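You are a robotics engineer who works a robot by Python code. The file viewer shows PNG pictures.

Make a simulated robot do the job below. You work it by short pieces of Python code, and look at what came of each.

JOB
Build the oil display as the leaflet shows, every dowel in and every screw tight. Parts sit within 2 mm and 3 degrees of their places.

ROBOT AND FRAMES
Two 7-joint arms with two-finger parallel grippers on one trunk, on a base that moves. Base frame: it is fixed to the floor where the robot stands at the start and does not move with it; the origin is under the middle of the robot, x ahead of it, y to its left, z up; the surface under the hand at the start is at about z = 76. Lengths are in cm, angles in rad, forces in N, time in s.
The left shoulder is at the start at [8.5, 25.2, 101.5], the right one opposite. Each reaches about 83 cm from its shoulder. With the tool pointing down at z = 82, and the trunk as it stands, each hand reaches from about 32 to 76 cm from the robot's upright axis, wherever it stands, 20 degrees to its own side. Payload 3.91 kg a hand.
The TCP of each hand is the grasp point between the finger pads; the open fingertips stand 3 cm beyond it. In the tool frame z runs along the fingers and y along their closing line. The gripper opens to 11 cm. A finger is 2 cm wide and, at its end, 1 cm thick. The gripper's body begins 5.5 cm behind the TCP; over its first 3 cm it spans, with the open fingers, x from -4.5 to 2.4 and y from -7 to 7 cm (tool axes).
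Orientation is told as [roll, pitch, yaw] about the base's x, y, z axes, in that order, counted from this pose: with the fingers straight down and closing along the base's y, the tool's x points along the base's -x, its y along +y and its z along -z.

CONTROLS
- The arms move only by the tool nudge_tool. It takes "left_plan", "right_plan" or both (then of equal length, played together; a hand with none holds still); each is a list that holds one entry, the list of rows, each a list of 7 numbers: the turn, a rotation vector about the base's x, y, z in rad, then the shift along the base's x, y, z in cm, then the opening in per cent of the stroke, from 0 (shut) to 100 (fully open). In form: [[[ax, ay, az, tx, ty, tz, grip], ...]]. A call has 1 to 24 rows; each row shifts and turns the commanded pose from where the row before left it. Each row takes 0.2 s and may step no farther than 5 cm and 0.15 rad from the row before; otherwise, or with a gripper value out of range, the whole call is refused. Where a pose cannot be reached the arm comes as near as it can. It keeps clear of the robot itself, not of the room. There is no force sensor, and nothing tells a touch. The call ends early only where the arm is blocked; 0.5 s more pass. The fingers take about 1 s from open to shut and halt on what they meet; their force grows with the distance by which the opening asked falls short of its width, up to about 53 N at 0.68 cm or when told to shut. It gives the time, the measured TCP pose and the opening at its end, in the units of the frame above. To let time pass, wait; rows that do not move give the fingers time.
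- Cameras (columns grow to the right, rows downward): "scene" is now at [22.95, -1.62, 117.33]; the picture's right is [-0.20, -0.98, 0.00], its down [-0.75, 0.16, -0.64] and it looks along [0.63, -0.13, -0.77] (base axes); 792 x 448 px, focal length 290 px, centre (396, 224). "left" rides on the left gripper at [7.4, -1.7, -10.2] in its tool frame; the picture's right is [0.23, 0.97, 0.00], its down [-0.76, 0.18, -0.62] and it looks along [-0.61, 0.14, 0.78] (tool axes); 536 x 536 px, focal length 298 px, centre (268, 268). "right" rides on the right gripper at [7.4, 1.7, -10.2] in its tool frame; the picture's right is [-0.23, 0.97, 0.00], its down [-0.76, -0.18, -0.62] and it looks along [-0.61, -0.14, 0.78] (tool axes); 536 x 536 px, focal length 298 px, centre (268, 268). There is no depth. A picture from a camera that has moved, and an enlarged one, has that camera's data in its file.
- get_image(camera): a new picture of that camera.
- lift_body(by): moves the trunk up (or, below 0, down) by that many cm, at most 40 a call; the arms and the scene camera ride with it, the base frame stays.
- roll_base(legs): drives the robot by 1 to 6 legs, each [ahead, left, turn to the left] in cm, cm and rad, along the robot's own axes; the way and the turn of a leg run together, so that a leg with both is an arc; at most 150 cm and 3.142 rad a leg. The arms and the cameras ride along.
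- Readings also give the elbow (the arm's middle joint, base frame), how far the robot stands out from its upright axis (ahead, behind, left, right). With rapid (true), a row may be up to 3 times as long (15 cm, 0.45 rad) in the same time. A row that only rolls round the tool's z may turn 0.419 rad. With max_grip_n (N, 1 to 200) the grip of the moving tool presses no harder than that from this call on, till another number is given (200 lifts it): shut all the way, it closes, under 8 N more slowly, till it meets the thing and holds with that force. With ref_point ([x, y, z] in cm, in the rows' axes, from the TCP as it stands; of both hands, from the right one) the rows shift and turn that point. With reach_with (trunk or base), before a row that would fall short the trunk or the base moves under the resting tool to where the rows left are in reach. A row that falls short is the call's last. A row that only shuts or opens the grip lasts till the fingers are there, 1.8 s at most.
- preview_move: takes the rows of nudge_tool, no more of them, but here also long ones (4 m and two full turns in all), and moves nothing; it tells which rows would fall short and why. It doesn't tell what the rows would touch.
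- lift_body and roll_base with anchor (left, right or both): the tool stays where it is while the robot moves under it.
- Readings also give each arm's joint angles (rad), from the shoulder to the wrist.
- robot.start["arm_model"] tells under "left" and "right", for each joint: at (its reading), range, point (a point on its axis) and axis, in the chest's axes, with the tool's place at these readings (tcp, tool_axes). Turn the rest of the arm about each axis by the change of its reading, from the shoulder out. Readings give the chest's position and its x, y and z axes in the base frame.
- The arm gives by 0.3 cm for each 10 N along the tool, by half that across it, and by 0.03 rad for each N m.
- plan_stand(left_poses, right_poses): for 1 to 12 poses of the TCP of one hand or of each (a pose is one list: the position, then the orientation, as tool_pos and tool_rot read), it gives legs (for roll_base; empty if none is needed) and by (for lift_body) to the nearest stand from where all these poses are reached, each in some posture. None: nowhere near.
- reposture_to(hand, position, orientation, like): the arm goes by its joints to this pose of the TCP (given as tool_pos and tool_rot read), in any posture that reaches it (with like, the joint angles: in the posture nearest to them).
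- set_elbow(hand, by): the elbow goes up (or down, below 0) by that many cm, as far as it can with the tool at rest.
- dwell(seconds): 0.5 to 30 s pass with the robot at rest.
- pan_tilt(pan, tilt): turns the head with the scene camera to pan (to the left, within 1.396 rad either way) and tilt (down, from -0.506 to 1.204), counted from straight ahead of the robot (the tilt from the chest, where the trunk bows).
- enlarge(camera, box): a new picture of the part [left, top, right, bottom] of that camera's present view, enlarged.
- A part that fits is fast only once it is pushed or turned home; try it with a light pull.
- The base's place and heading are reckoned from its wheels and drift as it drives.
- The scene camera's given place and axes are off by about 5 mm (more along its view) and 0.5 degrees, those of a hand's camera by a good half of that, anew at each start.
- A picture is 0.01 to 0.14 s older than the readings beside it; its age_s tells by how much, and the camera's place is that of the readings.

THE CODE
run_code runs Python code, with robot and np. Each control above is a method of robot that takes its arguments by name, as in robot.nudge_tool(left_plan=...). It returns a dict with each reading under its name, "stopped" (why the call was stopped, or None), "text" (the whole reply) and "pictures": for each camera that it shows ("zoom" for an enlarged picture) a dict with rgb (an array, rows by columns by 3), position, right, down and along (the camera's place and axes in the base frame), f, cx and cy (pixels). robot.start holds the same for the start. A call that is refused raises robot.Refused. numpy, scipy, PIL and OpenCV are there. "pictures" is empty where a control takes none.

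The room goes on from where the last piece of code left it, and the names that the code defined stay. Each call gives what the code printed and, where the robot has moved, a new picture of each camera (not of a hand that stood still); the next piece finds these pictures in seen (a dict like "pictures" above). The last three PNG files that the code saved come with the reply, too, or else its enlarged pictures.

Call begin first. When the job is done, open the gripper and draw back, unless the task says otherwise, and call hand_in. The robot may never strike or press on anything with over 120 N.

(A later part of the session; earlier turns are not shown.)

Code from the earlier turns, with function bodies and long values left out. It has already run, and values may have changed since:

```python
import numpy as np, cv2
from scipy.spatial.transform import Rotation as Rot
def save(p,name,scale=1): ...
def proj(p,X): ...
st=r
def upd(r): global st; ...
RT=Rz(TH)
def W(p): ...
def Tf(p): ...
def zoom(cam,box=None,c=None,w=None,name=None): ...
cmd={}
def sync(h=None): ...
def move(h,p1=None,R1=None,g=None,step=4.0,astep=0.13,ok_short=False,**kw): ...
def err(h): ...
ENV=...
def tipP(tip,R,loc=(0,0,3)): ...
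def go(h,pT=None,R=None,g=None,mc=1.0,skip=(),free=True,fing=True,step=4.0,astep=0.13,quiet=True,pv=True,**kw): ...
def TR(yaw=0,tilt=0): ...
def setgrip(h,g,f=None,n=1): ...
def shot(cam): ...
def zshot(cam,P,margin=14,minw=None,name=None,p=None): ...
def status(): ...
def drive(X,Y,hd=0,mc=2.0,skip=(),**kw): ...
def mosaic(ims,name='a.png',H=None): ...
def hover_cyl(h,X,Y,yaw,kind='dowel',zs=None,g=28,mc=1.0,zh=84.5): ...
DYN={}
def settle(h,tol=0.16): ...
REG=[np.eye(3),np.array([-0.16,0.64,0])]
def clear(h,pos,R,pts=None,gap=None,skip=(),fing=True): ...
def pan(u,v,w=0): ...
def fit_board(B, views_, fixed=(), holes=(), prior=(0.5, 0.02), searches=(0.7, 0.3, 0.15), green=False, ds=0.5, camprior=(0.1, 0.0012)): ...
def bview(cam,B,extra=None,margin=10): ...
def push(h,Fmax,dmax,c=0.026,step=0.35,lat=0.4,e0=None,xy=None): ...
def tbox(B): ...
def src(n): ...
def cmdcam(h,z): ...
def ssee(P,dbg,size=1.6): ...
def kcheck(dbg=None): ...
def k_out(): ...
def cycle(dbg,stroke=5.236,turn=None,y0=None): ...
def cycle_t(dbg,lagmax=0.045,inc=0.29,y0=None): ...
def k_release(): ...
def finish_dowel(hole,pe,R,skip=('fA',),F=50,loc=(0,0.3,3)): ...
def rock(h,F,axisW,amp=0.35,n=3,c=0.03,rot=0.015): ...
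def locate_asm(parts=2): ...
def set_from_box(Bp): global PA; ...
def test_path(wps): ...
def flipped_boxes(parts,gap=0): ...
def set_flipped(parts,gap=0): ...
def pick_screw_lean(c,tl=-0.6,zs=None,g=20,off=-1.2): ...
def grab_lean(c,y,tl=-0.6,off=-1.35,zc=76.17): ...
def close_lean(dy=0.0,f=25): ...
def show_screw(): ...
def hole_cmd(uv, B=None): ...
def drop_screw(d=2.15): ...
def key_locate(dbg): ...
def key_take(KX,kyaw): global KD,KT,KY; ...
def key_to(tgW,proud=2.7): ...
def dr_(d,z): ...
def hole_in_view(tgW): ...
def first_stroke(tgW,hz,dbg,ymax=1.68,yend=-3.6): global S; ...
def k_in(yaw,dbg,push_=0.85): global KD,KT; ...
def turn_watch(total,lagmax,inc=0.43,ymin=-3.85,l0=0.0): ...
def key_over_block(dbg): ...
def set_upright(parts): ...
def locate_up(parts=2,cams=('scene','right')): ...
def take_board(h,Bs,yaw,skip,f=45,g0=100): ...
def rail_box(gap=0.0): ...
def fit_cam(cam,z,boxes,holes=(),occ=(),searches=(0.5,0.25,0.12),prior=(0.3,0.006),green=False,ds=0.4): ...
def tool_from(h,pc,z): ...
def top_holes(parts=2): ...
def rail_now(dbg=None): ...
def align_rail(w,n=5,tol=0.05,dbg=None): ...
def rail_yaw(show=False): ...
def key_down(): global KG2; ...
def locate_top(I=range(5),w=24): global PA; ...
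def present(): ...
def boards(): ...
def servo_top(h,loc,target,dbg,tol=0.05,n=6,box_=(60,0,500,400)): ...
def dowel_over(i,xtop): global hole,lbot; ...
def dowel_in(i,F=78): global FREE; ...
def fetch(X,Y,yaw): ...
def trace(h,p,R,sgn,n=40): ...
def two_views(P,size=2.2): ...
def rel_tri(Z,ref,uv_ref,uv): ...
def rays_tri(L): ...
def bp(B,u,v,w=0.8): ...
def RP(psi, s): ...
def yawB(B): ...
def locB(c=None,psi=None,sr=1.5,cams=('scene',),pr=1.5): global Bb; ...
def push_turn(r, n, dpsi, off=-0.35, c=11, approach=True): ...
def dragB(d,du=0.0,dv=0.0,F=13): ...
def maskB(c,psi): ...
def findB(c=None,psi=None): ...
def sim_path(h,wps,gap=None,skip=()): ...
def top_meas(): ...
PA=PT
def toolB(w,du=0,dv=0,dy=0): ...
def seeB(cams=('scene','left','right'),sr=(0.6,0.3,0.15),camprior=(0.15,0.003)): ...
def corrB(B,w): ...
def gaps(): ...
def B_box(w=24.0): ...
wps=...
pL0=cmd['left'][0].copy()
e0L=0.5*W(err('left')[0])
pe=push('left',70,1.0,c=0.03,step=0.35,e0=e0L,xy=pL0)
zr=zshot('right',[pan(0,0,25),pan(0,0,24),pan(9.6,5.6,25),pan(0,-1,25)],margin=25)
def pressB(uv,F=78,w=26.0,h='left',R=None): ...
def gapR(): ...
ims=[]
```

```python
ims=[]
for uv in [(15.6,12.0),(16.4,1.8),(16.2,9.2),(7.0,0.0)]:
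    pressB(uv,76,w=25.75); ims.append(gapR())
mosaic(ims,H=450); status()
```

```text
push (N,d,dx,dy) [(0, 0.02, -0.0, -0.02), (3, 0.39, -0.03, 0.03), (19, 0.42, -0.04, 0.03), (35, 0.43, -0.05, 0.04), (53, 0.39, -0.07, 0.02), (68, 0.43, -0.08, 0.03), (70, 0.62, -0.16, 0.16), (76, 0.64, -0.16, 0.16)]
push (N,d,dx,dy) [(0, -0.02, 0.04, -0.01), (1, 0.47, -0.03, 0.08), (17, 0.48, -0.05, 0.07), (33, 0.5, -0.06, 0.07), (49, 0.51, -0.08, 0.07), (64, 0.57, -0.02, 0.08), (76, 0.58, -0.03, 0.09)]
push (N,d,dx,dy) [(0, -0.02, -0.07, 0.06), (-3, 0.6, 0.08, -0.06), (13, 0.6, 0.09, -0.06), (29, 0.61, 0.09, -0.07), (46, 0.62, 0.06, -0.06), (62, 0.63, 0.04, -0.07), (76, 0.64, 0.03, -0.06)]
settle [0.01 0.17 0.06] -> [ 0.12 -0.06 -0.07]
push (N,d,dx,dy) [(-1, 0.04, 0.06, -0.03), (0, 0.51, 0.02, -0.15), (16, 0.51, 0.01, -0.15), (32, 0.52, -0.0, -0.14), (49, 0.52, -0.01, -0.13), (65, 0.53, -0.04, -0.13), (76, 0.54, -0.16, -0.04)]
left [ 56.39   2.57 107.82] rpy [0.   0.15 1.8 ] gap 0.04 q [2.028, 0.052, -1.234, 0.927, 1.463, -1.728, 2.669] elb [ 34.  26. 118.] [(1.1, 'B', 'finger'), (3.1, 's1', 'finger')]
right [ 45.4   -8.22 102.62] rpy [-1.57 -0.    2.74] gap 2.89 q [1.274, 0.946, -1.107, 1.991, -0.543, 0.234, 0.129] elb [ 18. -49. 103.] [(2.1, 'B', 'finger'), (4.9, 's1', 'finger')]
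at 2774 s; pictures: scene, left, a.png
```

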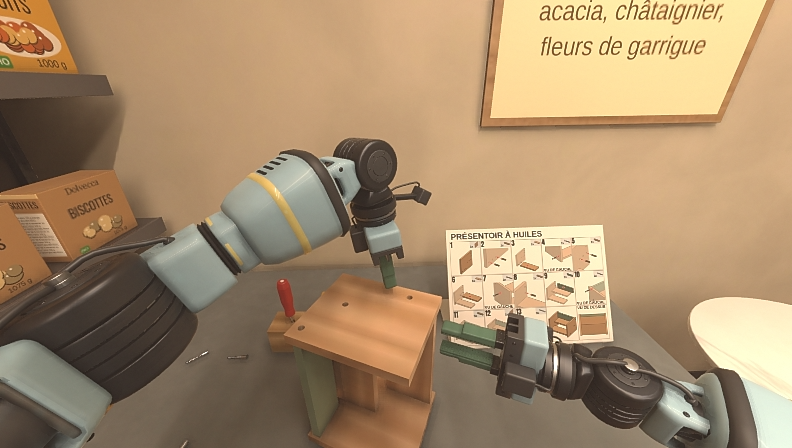

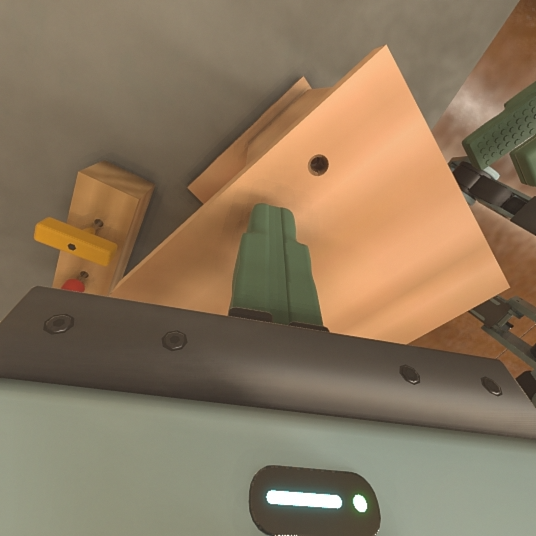

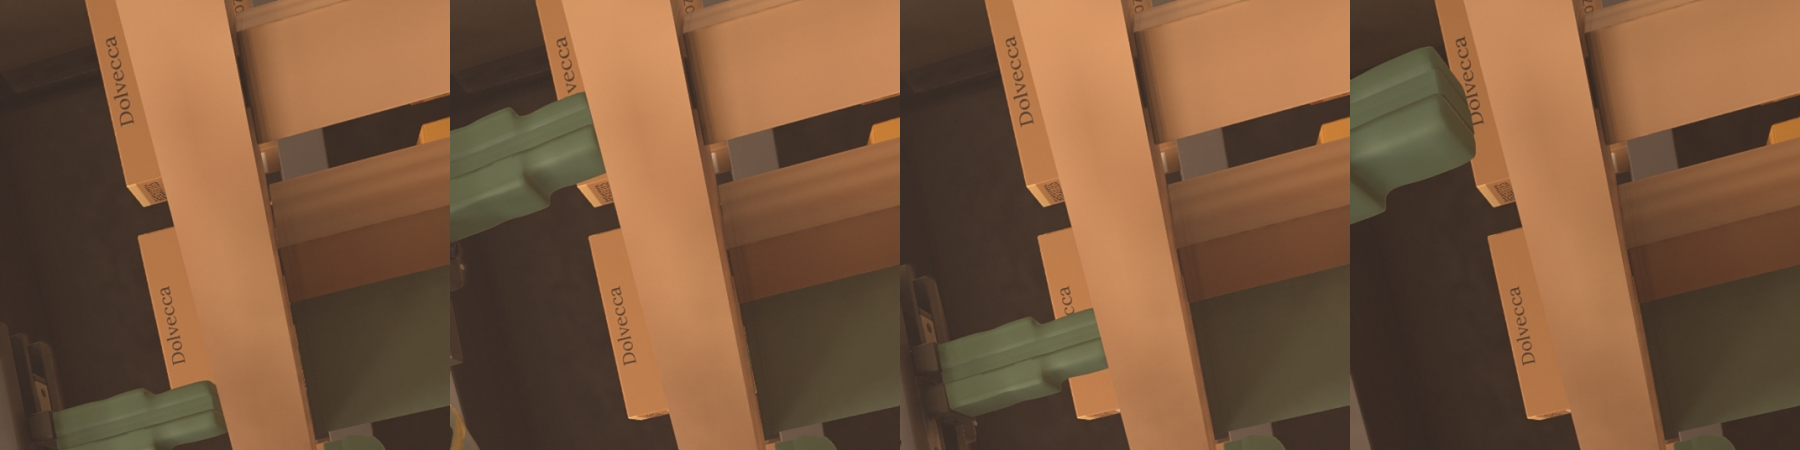

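```python
ims=[]
for uv in [(-0.5,0.6),(3.0,-0.6)]:
    pressB(uv,76,w=25.7); ims.append(gapR())
go('left',(52,8,112),TR(1.75,0.3)); go('left',(50,22,112),TR(1.7,0.6)); go('left',(50,32,110),TR(1.65,0.9),g=22)
DYN['B']=tbox(B_box(24.05)); mosaic(ims,H=450); status()
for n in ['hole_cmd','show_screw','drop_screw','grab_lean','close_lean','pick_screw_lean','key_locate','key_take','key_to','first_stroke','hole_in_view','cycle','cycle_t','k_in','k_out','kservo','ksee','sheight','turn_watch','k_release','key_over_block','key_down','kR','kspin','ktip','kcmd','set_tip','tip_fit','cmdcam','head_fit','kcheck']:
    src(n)
```

```text
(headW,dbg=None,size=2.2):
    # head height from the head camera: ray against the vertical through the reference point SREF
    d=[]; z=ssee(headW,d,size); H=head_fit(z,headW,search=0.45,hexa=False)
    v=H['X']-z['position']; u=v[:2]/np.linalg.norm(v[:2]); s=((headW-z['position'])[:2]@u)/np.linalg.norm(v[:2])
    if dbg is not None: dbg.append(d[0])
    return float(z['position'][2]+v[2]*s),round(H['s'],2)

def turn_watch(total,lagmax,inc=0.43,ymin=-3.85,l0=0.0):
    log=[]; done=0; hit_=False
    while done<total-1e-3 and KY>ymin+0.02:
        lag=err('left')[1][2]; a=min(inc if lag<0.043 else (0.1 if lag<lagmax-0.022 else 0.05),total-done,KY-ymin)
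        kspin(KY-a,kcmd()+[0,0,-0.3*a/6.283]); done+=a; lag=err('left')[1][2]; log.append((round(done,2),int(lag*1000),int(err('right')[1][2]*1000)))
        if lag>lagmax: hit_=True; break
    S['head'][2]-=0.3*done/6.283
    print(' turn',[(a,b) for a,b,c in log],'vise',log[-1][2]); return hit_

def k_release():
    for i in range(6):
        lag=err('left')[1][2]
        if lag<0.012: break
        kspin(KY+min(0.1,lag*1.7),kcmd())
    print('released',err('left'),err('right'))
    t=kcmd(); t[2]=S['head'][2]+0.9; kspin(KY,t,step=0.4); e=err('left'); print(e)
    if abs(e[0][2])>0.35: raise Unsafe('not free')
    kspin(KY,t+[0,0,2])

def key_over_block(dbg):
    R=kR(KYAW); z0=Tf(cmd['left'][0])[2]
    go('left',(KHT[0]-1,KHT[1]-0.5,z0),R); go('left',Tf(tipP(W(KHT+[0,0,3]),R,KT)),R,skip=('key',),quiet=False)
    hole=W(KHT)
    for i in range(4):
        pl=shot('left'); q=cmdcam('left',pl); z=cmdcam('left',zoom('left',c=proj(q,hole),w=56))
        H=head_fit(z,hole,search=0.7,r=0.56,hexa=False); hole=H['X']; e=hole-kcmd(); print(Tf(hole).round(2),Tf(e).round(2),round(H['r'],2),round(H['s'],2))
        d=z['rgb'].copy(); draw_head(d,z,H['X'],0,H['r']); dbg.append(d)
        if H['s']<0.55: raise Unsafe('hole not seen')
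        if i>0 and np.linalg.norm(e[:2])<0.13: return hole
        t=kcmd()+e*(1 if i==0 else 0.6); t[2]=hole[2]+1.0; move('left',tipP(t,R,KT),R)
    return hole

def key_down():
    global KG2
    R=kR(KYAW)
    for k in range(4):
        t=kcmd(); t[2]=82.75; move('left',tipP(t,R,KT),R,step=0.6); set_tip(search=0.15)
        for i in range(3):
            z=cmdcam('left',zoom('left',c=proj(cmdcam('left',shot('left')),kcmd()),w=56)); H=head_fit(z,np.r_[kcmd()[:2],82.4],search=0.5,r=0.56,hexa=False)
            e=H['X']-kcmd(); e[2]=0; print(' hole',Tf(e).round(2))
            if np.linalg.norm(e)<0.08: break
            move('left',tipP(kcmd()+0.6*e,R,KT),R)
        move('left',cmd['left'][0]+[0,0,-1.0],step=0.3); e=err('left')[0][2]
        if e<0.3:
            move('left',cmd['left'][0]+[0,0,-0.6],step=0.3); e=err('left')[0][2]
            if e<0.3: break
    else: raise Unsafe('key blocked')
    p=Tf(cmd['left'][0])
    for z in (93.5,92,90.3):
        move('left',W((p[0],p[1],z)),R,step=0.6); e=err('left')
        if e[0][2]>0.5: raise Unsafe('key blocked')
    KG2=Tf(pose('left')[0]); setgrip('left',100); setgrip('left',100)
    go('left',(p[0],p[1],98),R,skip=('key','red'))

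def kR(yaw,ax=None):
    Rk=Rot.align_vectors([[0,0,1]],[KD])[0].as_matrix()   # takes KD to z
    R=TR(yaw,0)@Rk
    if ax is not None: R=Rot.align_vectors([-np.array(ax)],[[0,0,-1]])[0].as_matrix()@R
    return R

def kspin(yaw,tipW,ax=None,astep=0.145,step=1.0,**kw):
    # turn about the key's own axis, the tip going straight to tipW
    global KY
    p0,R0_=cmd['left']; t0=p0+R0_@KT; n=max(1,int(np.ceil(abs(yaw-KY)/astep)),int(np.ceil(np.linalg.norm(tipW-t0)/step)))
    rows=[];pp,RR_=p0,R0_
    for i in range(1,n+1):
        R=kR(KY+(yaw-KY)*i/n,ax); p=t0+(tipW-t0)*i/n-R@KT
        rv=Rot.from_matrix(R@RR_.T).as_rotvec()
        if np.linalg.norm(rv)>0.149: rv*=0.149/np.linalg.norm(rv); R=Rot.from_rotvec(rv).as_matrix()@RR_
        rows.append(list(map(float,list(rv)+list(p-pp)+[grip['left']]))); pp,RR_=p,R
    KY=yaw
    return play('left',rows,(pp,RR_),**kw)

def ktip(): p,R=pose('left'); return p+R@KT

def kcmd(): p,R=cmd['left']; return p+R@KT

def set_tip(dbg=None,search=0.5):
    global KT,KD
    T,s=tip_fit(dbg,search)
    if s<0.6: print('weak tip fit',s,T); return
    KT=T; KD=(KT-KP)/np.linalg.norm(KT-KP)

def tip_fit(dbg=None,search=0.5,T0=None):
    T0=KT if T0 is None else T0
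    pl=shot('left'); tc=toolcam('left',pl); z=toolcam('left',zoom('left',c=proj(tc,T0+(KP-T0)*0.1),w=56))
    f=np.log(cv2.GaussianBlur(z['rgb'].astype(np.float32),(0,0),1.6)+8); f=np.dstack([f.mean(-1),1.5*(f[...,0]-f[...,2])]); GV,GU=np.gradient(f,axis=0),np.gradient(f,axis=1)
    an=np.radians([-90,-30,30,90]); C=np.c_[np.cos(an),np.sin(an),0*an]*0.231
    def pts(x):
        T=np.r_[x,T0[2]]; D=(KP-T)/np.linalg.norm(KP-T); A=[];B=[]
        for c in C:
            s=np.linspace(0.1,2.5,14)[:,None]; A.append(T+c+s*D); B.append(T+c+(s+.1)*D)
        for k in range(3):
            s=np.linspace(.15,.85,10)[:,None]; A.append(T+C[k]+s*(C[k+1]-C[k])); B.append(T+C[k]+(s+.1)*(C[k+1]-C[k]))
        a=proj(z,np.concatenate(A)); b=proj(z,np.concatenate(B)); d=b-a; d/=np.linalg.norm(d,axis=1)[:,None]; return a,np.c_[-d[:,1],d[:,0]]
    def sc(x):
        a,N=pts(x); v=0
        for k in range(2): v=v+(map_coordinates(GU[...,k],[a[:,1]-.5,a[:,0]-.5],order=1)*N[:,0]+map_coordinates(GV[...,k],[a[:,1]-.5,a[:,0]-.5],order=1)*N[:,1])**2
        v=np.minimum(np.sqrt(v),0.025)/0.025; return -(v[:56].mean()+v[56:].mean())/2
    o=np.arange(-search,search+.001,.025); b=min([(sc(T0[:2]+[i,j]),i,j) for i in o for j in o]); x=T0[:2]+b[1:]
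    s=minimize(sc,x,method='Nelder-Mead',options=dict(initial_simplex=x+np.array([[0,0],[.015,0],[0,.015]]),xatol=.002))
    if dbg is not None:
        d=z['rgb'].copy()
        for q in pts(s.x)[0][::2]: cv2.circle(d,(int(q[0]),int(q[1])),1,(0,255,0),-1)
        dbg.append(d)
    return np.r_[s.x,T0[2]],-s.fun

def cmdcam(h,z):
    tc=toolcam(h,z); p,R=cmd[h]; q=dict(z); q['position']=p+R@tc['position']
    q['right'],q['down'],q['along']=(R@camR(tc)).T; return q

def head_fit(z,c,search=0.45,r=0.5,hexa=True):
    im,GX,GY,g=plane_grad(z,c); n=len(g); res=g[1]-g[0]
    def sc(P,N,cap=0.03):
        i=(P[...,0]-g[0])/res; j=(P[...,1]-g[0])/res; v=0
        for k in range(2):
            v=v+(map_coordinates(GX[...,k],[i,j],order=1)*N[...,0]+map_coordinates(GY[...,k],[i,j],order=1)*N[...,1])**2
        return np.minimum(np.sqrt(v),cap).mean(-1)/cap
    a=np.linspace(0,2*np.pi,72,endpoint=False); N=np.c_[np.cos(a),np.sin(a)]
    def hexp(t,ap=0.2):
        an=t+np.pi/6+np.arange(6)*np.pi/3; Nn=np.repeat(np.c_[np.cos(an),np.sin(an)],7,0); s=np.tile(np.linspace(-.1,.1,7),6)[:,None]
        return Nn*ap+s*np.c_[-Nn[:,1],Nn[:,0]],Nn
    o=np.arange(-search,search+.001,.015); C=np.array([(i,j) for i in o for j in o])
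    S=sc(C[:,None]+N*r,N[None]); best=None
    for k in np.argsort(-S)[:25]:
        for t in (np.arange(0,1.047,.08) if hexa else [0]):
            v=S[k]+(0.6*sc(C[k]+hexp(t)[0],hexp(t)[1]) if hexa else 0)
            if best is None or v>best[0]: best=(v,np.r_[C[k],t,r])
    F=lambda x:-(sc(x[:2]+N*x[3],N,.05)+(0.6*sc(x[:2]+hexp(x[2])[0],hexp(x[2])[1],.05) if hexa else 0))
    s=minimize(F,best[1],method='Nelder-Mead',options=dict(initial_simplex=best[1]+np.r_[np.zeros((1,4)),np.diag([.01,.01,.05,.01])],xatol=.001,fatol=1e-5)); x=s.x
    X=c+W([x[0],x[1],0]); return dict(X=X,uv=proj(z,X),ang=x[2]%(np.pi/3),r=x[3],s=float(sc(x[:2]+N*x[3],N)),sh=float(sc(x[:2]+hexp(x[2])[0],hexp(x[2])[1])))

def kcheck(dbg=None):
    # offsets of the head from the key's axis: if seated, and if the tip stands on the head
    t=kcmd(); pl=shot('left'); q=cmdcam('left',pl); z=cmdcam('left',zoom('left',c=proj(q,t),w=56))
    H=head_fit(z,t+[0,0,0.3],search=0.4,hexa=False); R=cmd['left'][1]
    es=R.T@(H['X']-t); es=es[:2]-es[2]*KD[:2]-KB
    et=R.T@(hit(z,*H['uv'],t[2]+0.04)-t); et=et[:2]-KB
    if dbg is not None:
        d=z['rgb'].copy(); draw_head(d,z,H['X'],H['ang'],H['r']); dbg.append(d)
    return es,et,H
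at 2794 s; pictures: scene, left, a.png
```

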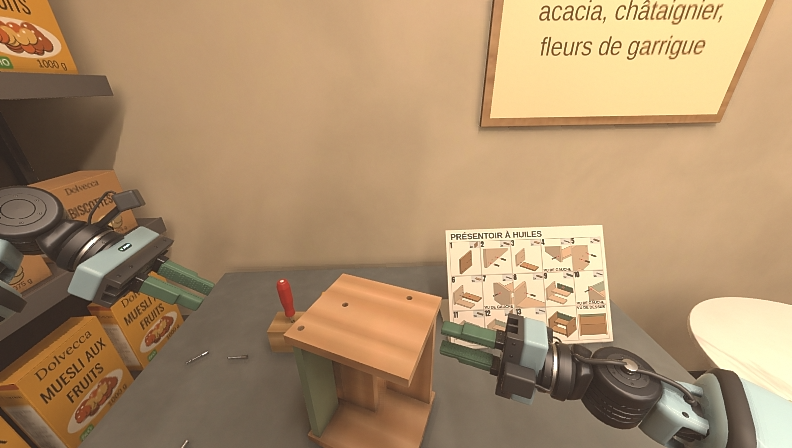

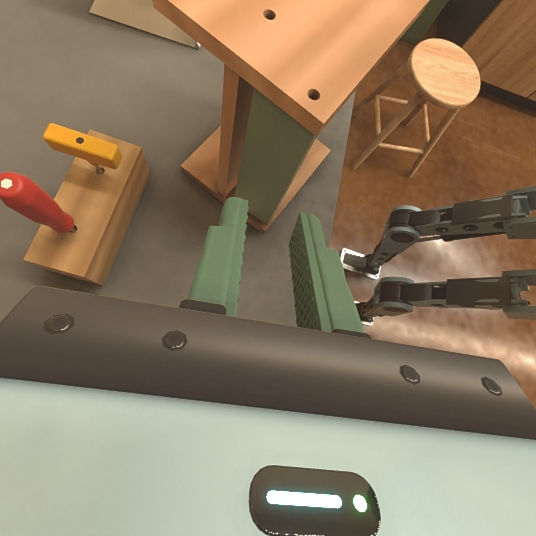

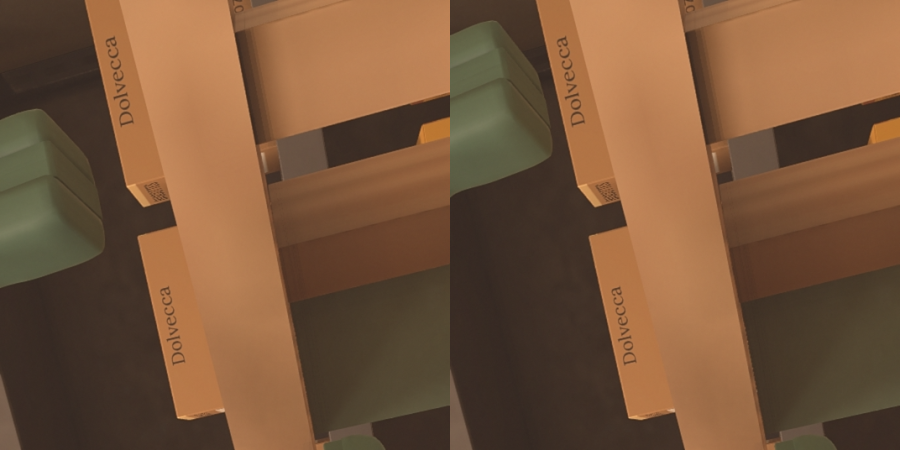

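```python
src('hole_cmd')
go('right',(43,-16,103),g=40); RVn=TR(1.3-np.pi,np.pi/2)
sim_path('right',[((42,-26,100),RVn)])
go('right',(42,-26,100),RVn,quiet=False); status()
drive(7.9,2.0); upd(robot.pan_tilt(pan=0.1,tilt=0.65)); sync(); status()
def locate_B(cams=('scene',),pr=0.6):
    global PA
    for it in range(2):
        Bp=B_box(24.03); V=[bview(c,Bp,margin=8) if c=='scene' else (c,shot(c)) for c in cams]
        Bn,ims,inf=fit_board(Bp,V,prior=([pr,pr,.02],[.002,.002,.03]),camprior=(0.02,0.0004),searches=(0.9,0.4,0.15) if it==0 else (0.3,0.15))
        set_from_box(Bn)
    set_upright(3); DYN['B']=tbox(B_box(24.03)); return ims
mosaic(locate_B())
```

```text
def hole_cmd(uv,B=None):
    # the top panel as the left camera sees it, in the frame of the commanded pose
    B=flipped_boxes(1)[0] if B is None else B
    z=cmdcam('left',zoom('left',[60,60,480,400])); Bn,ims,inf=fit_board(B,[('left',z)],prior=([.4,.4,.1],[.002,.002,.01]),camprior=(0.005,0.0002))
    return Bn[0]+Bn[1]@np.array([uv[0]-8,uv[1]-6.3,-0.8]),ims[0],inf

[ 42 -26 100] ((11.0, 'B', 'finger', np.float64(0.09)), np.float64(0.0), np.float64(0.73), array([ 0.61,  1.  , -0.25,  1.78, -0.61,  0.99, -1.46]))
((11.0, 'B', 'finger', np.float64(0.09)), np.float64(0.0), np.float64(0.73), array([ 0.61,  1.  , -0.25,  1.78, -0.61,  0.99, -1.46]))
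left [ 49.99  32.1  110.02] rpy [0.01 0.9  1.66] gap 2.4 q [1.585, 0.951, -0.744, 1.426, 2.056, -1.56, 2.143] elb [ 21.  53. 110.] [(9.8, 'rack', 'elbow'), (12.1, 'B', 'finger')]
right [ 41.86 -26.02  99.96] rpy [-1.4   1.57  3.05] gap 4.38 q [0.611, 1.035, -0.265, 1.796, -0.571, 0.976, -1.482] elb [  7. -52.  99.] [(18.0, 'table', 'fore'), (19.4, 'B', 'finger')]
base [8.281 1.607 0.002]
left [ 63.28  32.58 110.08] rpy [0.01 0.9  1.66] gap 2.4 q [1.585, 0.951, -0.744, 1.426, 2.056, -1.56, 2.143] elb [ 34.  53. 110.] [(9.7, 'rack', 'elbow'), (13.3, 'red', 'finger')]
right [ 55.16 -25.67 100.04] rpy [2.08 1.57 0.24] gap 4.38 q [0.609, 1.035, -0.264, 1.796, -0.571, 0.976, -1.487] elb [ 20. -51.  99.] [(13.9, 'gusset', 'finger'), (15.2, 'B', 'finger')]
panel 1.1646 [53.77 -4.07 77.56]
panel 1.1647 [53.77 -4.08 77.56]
at 2801 s; pictures: scene, right, left, a.png
```

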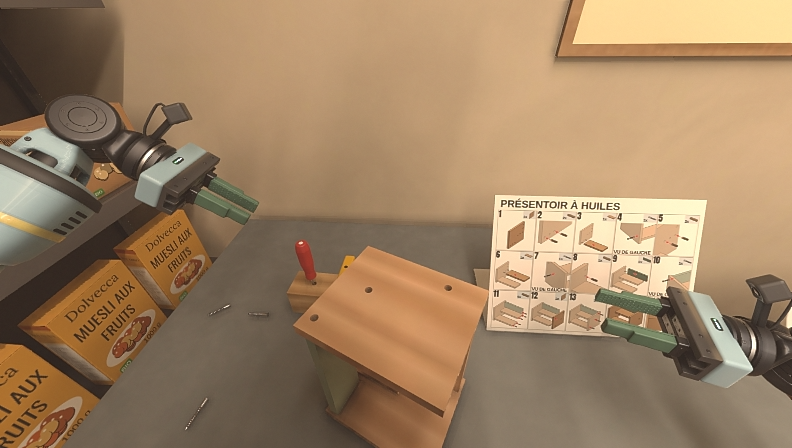

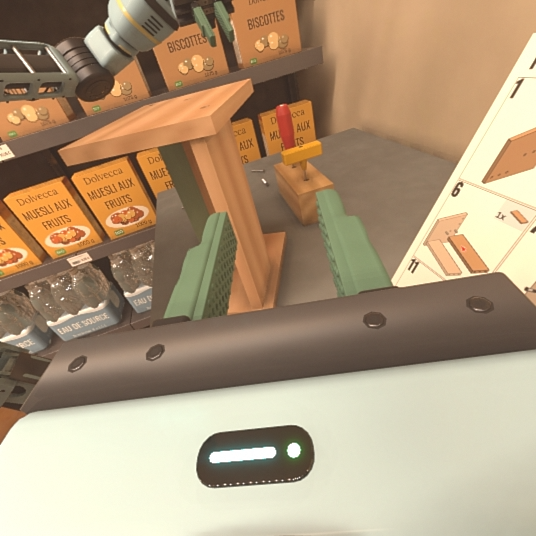

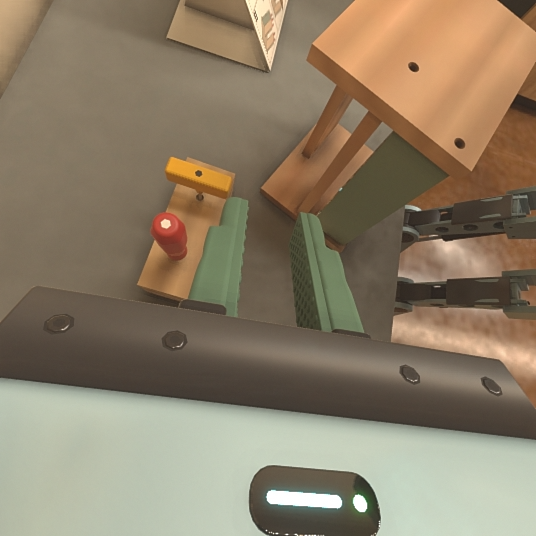

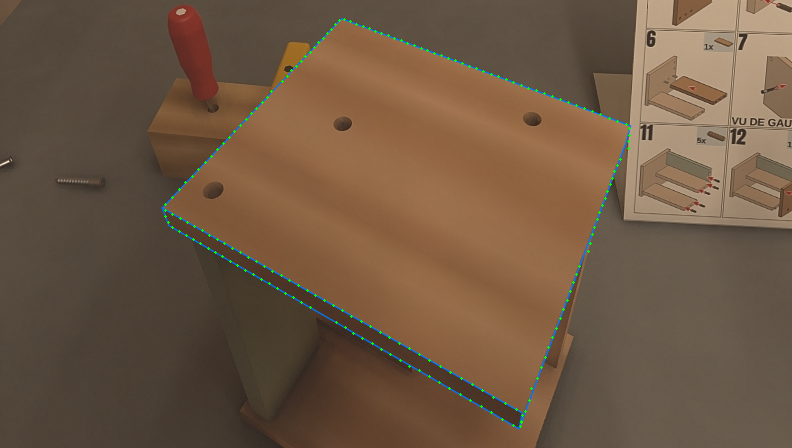

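```python
def yawA(): return float(np.arctan2(PA[0][1,0],PA[0][0,0]))
RV=TR(yawA()-np.pi,np.pi/2)
go('right',Tf(pan(-9,0,14)),RV,quiet=False); go('right',Tf(pan(-7,0,10)),RV,quiet=False); settle('right')
z=shot('right'); pc,d,inf=fit_cam('right',z,boards()+[B_box(24.03)]); tp,tR=tool_from('right',pc,z); Rp=RT@PA[0]
print(inf,'tool in panel',(Rp.T@(tp-pan(0,0,0))).round(2),Rot.from_matrix(tR@RV.T).as_rotvec().round(3))
dv=(Rp.T@(tp-pan(0,0,0)))[1]
go('right',Tf(pan(3.1,-np.clip(dv,-.5,.5),10)),RV,mc=0.4,step=2,quiet=False); status(); mosaic([d])
```

```text
((4.6, 's1', 'finger', np.float64(1.0)), np.float64(0.0), np.float64(0.46), array([ 0.46,  0.86, -0.49,  2.05, -0.84,  0.49, -1.55]))
((2.8, 's1', 'finger', np.float64(1.0)), np.float64(0.0), np.float64(0.58), array([ 0.46,  0.74, -0.53,  1.94, -0.88,  0.53, -1.62]))
(379, 0, 0.014) tool in panel [-6.76  0.25  9.99] [-0.    -0.003  0.001]
((0.8, 's1', 'body', np.float64(1.0)), np.float64(0.0), np.float64(0.71), array([ 0.72,  0.57, -0.78,  1.81, -1.06,  0.38, -1.47]))
left [ 63.28  32.56 110.1 ] rpy [0.01 0.9  1.66] gap 2.4 q [1.587, 0.951, -0.744, 1.426, 2.056, -1.56, 2.143] elb [ 34.  53. 110.] [(9.7, 'rack', 'elbow'), (13.3, 'red', 'finger')]
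right [55.23 -1.13 87.56] rpy [3.12 1.57 1.14] gap 4.38 q [0.735, 0.567, -0.801, 1.798, -1.023, 0.375, -1.499] elb [ 25. -39.  89.] [(0.6, 's1', 'body'), (2.5, 's2', 'finger')]
at 2806 s; pictures: scene, right, a.png
```

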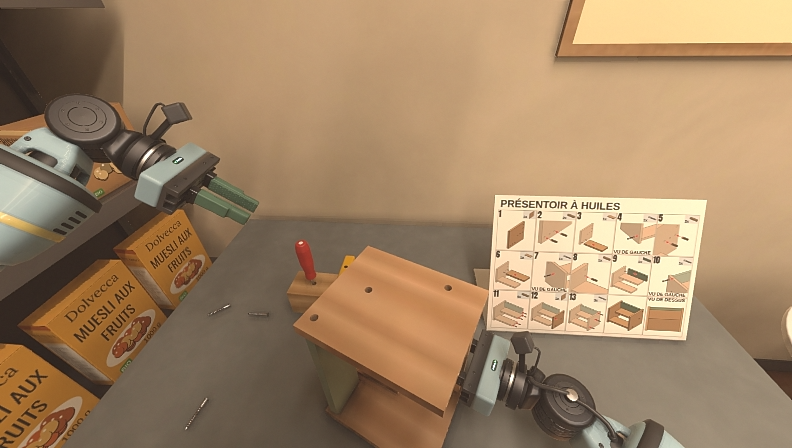

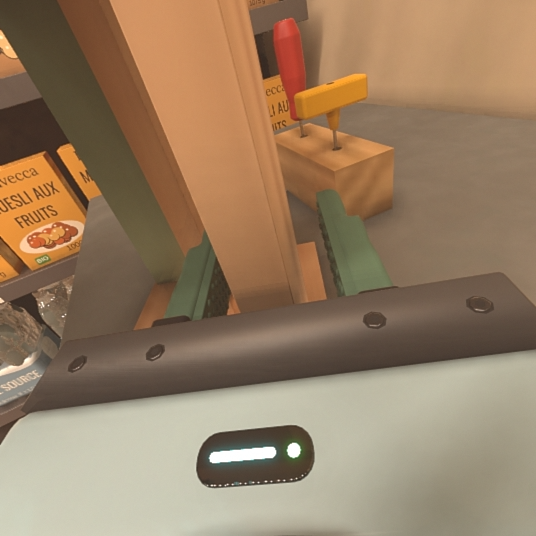

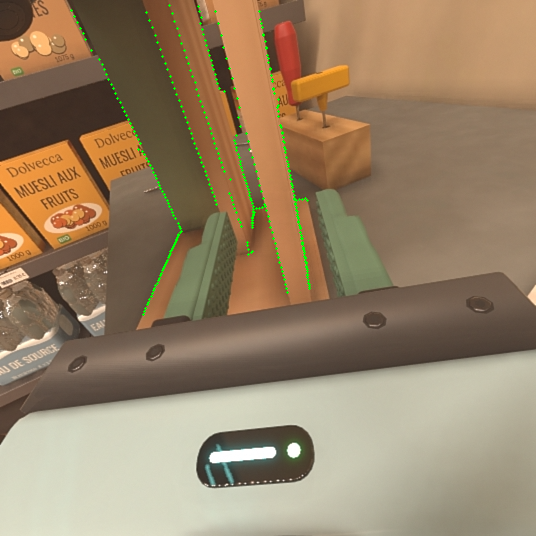

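```python
print(setgrip('right',0,f=200),err('right')); 
mosaic(locate_B(pr=0.3),'b.png')
tg=pan(12.8,5.6,25.63); SHD=np.array([1.5,0,2.54]); STIP=np.array([-3.5,0,2.68])
for y in (1.25,1.4):
    RS=TR(y,np.pi/2-0.028); print(y)
    sim_path('left',[((58,30,110),TR(y,1.3)),(Tf(tipP(tg+[0,0,3],RS,STIP)),RS),(Tf(tipP(tg+[0,0,-1.8],RS,STIP)),RS)],gap=0.5,skip=('fB',))
go('left',(62,40,102),TR(1.6,0.4),g=22)
r,d=hover_cyl('left',66.5,41,1.62,'screw',zs=99,g=22,zh=85); mosaic([d]); status()
```

```text
1.57 (array([-0.01,  0.16,  0.03]), array([-0.004, -0.001,  0.002]))
panel 1.1647 [53.76 -4.09 77.56]
panel 1.1647 [53.76 -4.09 77.56]
1.25
[ 58  30 110] ((9.9, 'rack', 'elbow', np.float64(0.25)), np.float64(0.0), np.float64(0.26), array([ 1.43,  0.87, -0.65,  1.35,  2.44, -1.75,  1.89]))
[ 54.5  12.3 109.8] ((3.3, 'B', 'body', np.float64(1.0)), np.float64(0.0), np.float64(0.42), array([ 1.28,  0.66, -0.69,  1.69,  2.44, -1.26,  2.  ]))
[ 54.5  12.3 105. ] ((2.3, 's2', 'finger', np.float64(1.0)), np.float64(0.0), np.float64(0.45), array([ 1.2 ,  0.66, -0.71,  1.65,  2.41, -1.29,  1.89]))
1.4
[ 58  30 110] ((9.4, 'rack', 'elbow', np.float64(0.5)), np.float64(0.0), np.float64(0.43), array([ 1.36,  0.95, -0.61,  1.47,  2.43, -1.58,  1.94]))
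[ 54.1  12.4 109.8] ((2.7, 'B', 'body', np.float64(1.0)), np.float64(0.0), np.float64(0.48), array([ 1.22,  0.74, -0.67,  1.83,  2.39, -1.08,  2.04]))
[ 54.1  12.4 105. ] ((1.4, 'B', 'body', np.float64(1.0)), np.float64(0.0), np.float64(0.49), array([ 1.13,  0.73, -0.68,  1.79,  2.37, -1.09,  1.93]))
{'c': array([66.56, 40.88, 76.4 ]), 'ang': np.float64(1.58), 'score': np.float64(0.37), 'yaw': np.float64(1.58)}
left [66.37 40.84 85.  ] rpy [0.   0.   1.62] gap 2.4 q [1.543, 0.815, -1.169, 1.25, 1.264, -1.531, 1.993] elb [ 37.  49. 106.] [(1.4, 'red', 'cam'), (7.3, 'block', 'finger')]
right [55.24 -1.08 87.6 ] rpy [-3.05  1.57  1.25] gap 1.57 q [0.738, 0.571, -0.805, 1.805, -1.026, 0.367, -1.492] elb [ 25. -40.  89.] [(-0.2, 's1', 'finger'), (3.6, 's2', 'finger')]
at 2811 s; pictures: scene, right, left, b.png, a.png
```

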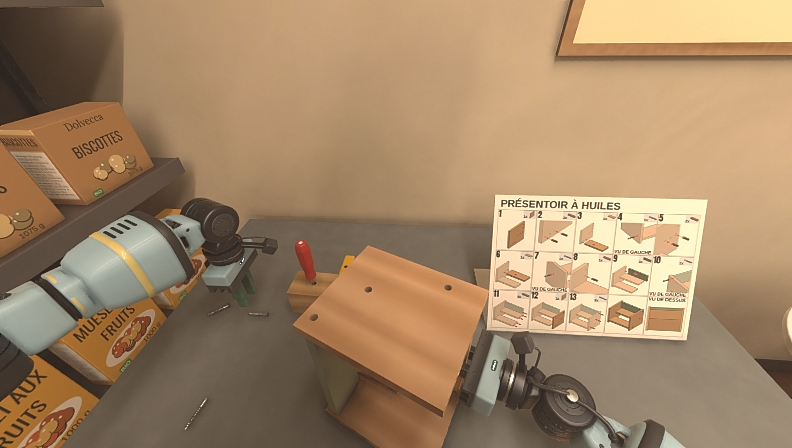

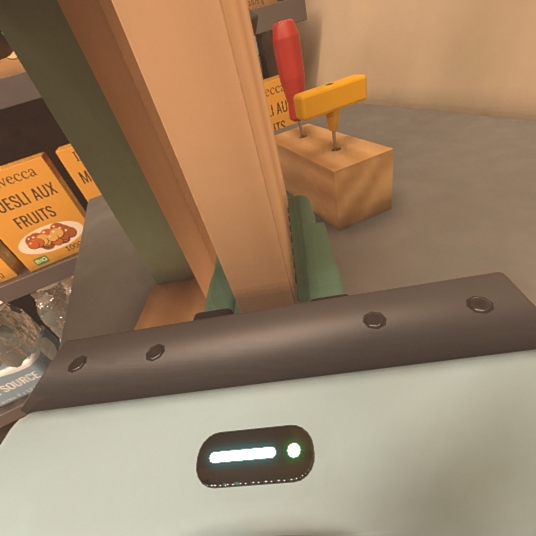

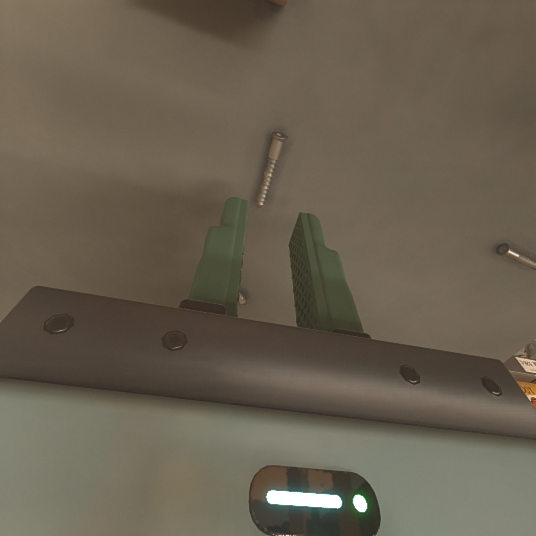

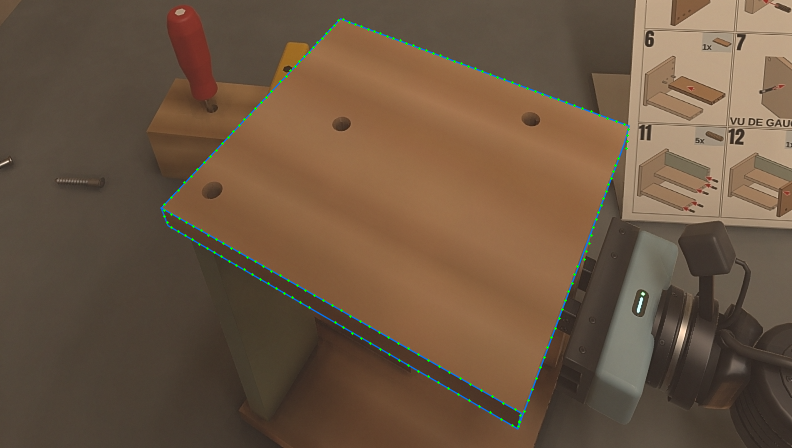

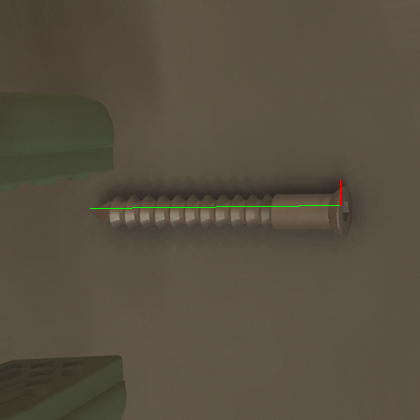

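```python
for z_ in (83,81,79.1): print(clear('left',W([66.57,39.88,z_]),TR(1.58),gap=2.2)[:2])
zs=zshot('scene',[W([72,27,95]),W([72,27,82]),W([66,34,98])],margin=10); zr=zshot('right',[W([72,27,95]),W([72,27,82]),W([66,34,98])],margin=10)
ds=[]
for z in (zs,zr):
    d_=z['rgb'].copy(); b=ENV['red']; c_=b[0]@REG[0].T+REG[1]
    for dz in (-6,0,6.6): cv2.drawMarker(d_,tuple(int(k) for k in proj(z,W(c_+[0,0,dz]))),(0,255,0),cv2.MARKER_CROSS,12)
    ds.append(d_)
print(c_); mosaic(ds)
```

```text
[(0.5, 'red', 'cam'), (6.3, 'block', 'finger')]
[(0.5, 'red', 'cam'), (6.3, 'block', 'finger')]
[(0.5, 'red', 'cam'), (5.4, 'block', 'body')]
[72.446 27.941 88.6  ]
at 2811 s; pictures: a.png
```

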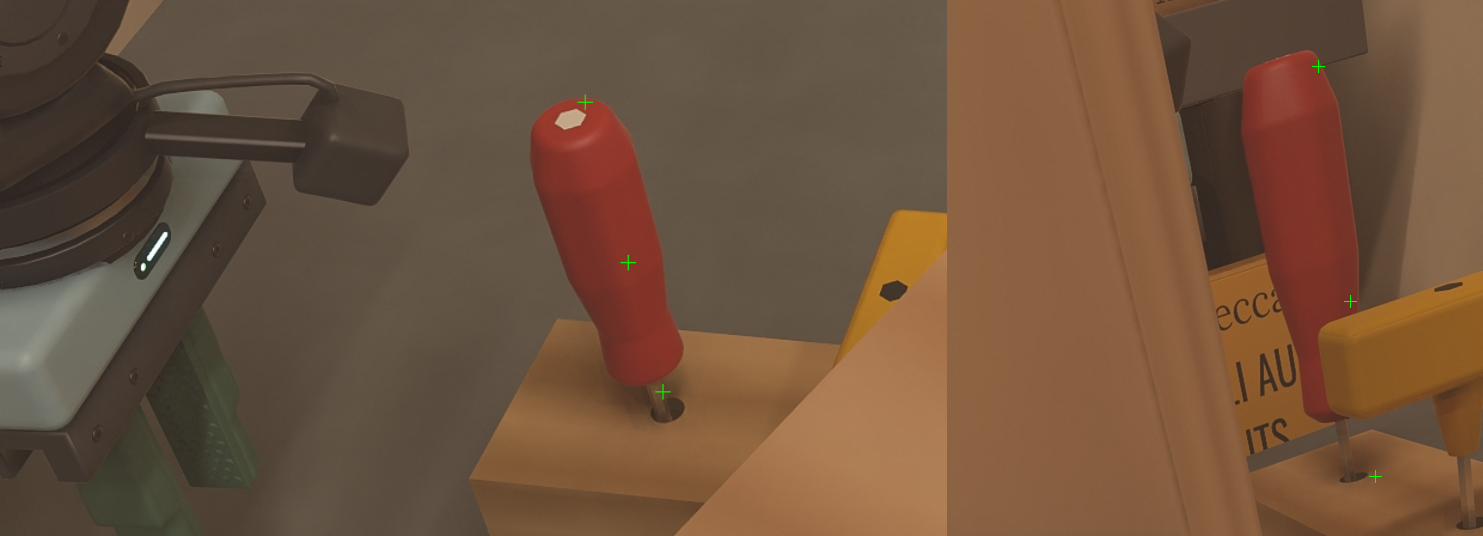

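```python
b=ENV['red']; ENV['red']=(b[0]+[-1.0,0.2,0],b[1],b[2])
c=r['c'][:2]-1.0*np.array([np.cos(1.58),np.sin(1.58)])+[-0.03,0]
go('left',(65,41.5,86),TR(1.3),mc=0.3); go('left',[*c,84],TR(1.3),quiet=False)
go('left',[*c,80.2],g=22,step=2,quiet=False); settle('left'); go('left',[*c,79.1],step=0.6)
g1=setgrip('left',0,f=30); go('left',[c[0]-1,c[1]+1,87],step=2); print('gap',g1,st['left_finger_gap'])
go('left',(60,41,96),TR(1.4,0.2)); go('left',(57,34,107),TR(1.35,0.9))
tg=pan(12.8,5.6,25.63); RS=TR(1.3,np.pi/2-0.028)
go('left',(56,26,111),TR(1.3,1.35)); go('left',Tf(tipP(tg+[0,0,3],RS,STIP)),RS,quiet=False); status()
o=show_screw()
```

```text
((1.5, 'red', 'cam', np.float64(1.0)), np.float64(0.0), np.float64(0.5), array([ 1.54,  0.8 , -1.18,  1.24,  1.26, -1.51,  1.69]))
((1.5, 'red', 'cam', np.float64(0.5)), np.float64(0.0), np.float64(0.57), array([ 1.48,  0.76, -1.19,  1.18,  1.23, -1.44,  1.67]))
gap 0.58 0.58
((3.1, 'B', 'body', np.float64(1.0)), np.float64(0.0), np.float64(0.37), array([ 1.31,  0.74, -0.77,  1.74,  2.49, -1.17,  1.96]))
left [ 54.36  12.33 109.76] rpy [-0.13  1.54  1.17] gap 0.58 q [1.311, 0.738, -0.775, 1.74, 2.498, -1.154, 1.951] elb [ 35.  48. 101.] [(3.0, 'B', 'body'), (4.8, 's3', 'body')]
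right [55.18 -1.19 87.62] rpy [3.11 1.56 1.13] gap 1.57 q [0.733, 0.567, -0.801, 1.801, -1.025, 0.368, -1.497] elb [ 25. -39.  89.] [(-0.2, 's1', 'finger'), (3.6, 's2', 'finger')]
at 2824 s; pictures: scene, left, a.png
```

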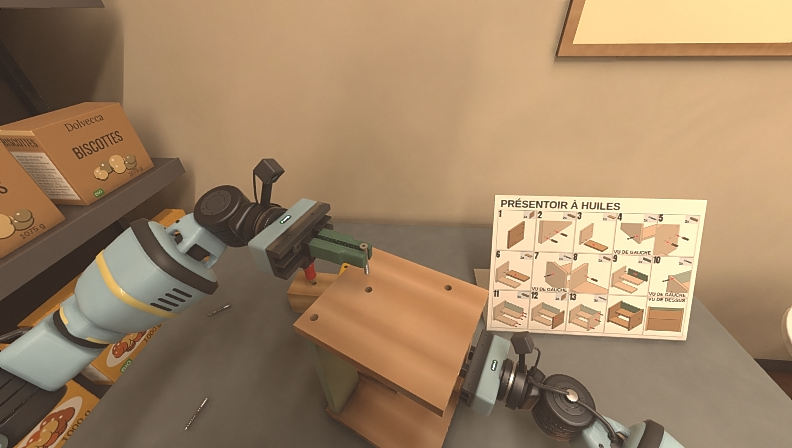

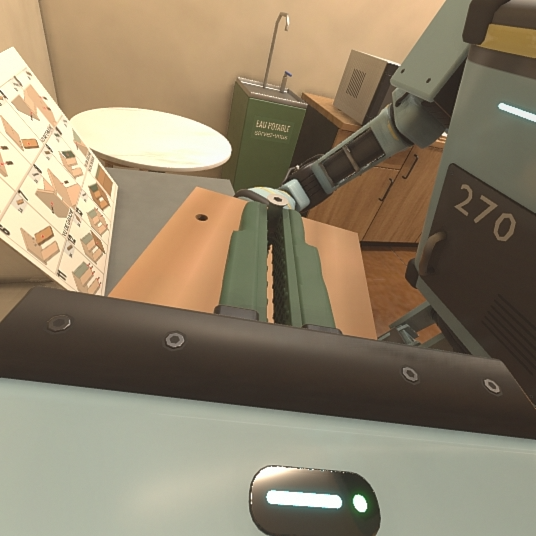

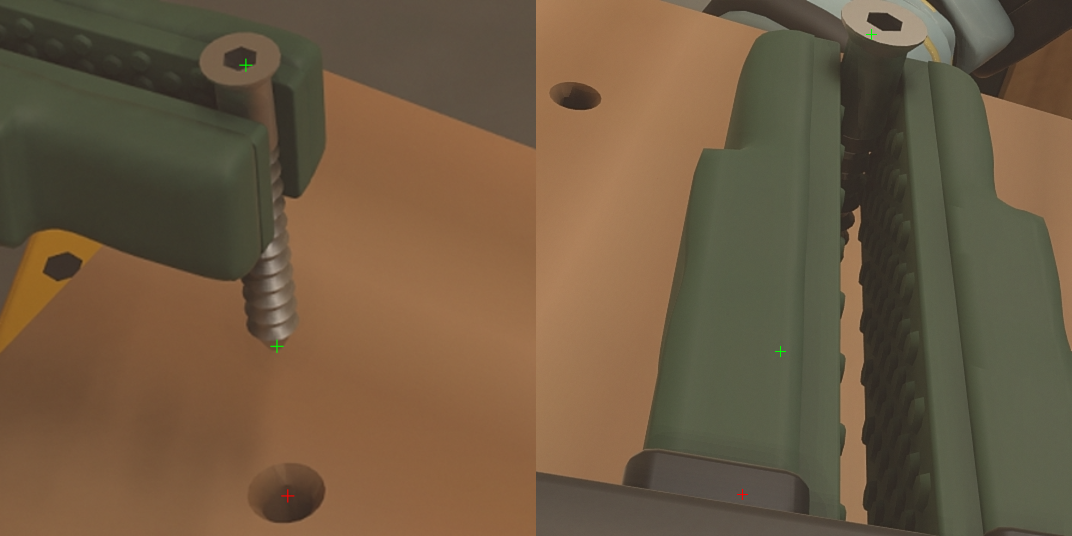

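```python
def hole_cmdB(uv,box_=(60,100,480,400)):
    z=cmdcam('left',zoom('left',list(box_))); Bn,ims,inf=fit_board(B_box(24.03),[('left',z)],prior=([.4,.4,.1],[.002,.002,.01]),camprior=(0.005,0.0002))
    return Bn[0]+Bn[1]@np.array([uv[0]-8,uv[1]-6.3,0.8]),ims[0],inf
SHD=np.array([1.62,0,2.54]); STIP=np.array([-3.38,0,2.68])
go('left',Tf(tipP(tg+[0,0,0.6],RS,STIP)),RS,step=1.2); settle('left')
hc,d,inf=hole_cmdB((12.8,5.6)); print(Tf(hc-tg).round(2),inf['n'],inf['sd'][:3]); save(d,'b.png'); o=show_screw()
```

```text
[ 0.18  0.15 -0.05] [(0, 0, 81)] [0.027 0.031 0.011]
at 2827 s; pictures: scene, right, left, b.png, a.png
```

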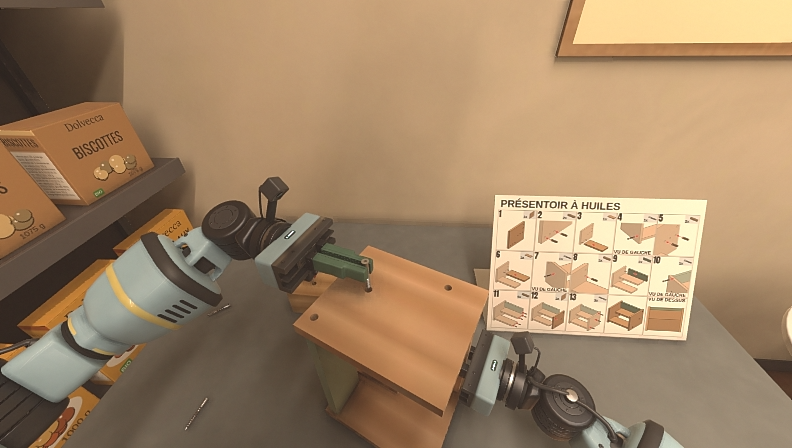

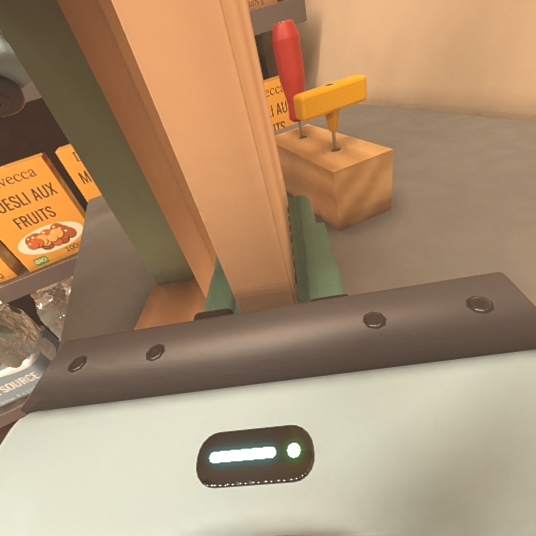

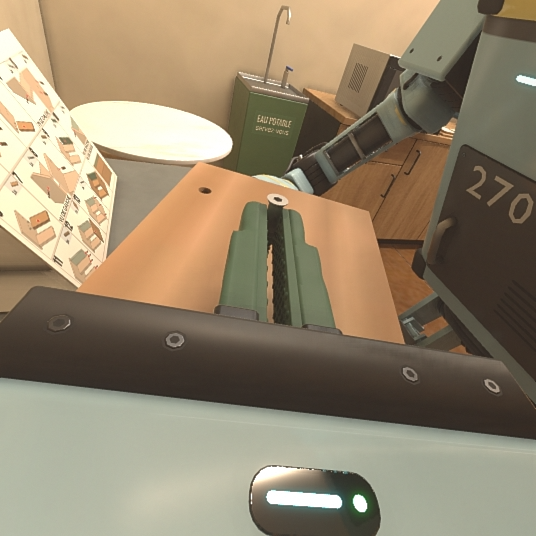

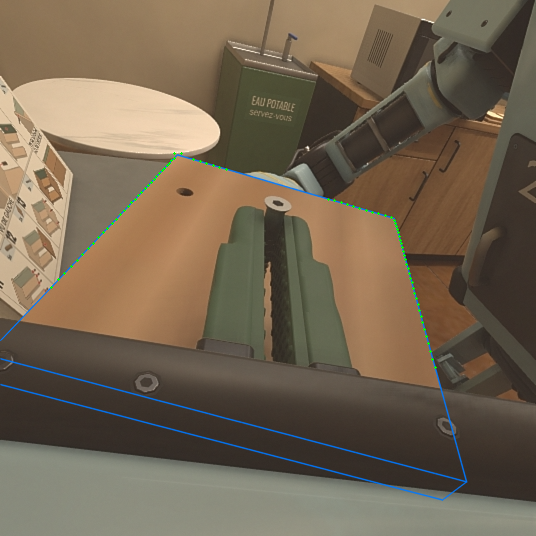

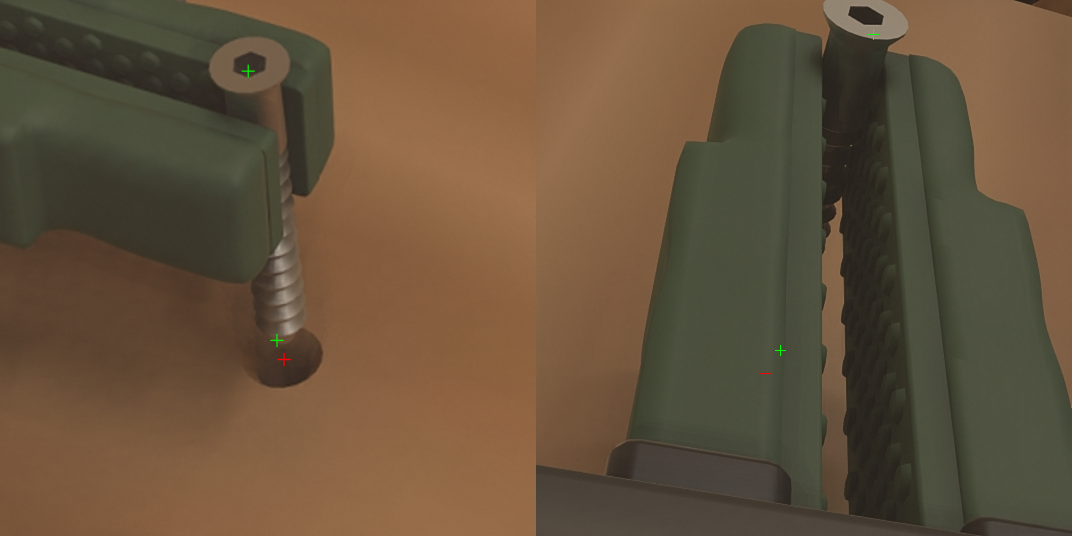

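```python
move('left',cmd['left'][0]+W([0.12,0.08,0])); drop_screw(2.3); sync('left')
dbg=[]; ssee(tg+[0,0,1.5],dbg,2.5); mosaic(dbg); status()
```

```text
(array([ 0.03, -0.01, -0.01]), array([ 0.002, -0.001,  0.002]))
(array([ 0.02, -0.06,  0.06]), array([ 0.001, -0.002,  0.002]))
(array([ 0.1 , -0.  , -0.23]), array([ 0.001, -0.001, -0.   ]))
left [ 56.09  18.08 108.07] rpy [0.03 1.54 1.33] gap 2.69 q [1.29, 0.801, -0.74, 1.613, 2.562, -1.314, 1.859] elb [ 34.  50. 102.] [(3.8, 'B', 'finger'), (5.5, 's2', 'finger')]
right [55.18 -1.2  87.63] rpy [-3.03  1.57  1.27] gap 1.57 q [0.735, 0.569, -0.803, 1.803, -1.026, 0.367, -1.494] elb [ 25. -39.  89.] [(-0.2, 's1', 'finger'), (3.6, 's2', 'finger')]
at 2836 s; pictures: scene, right, left, a.png
```

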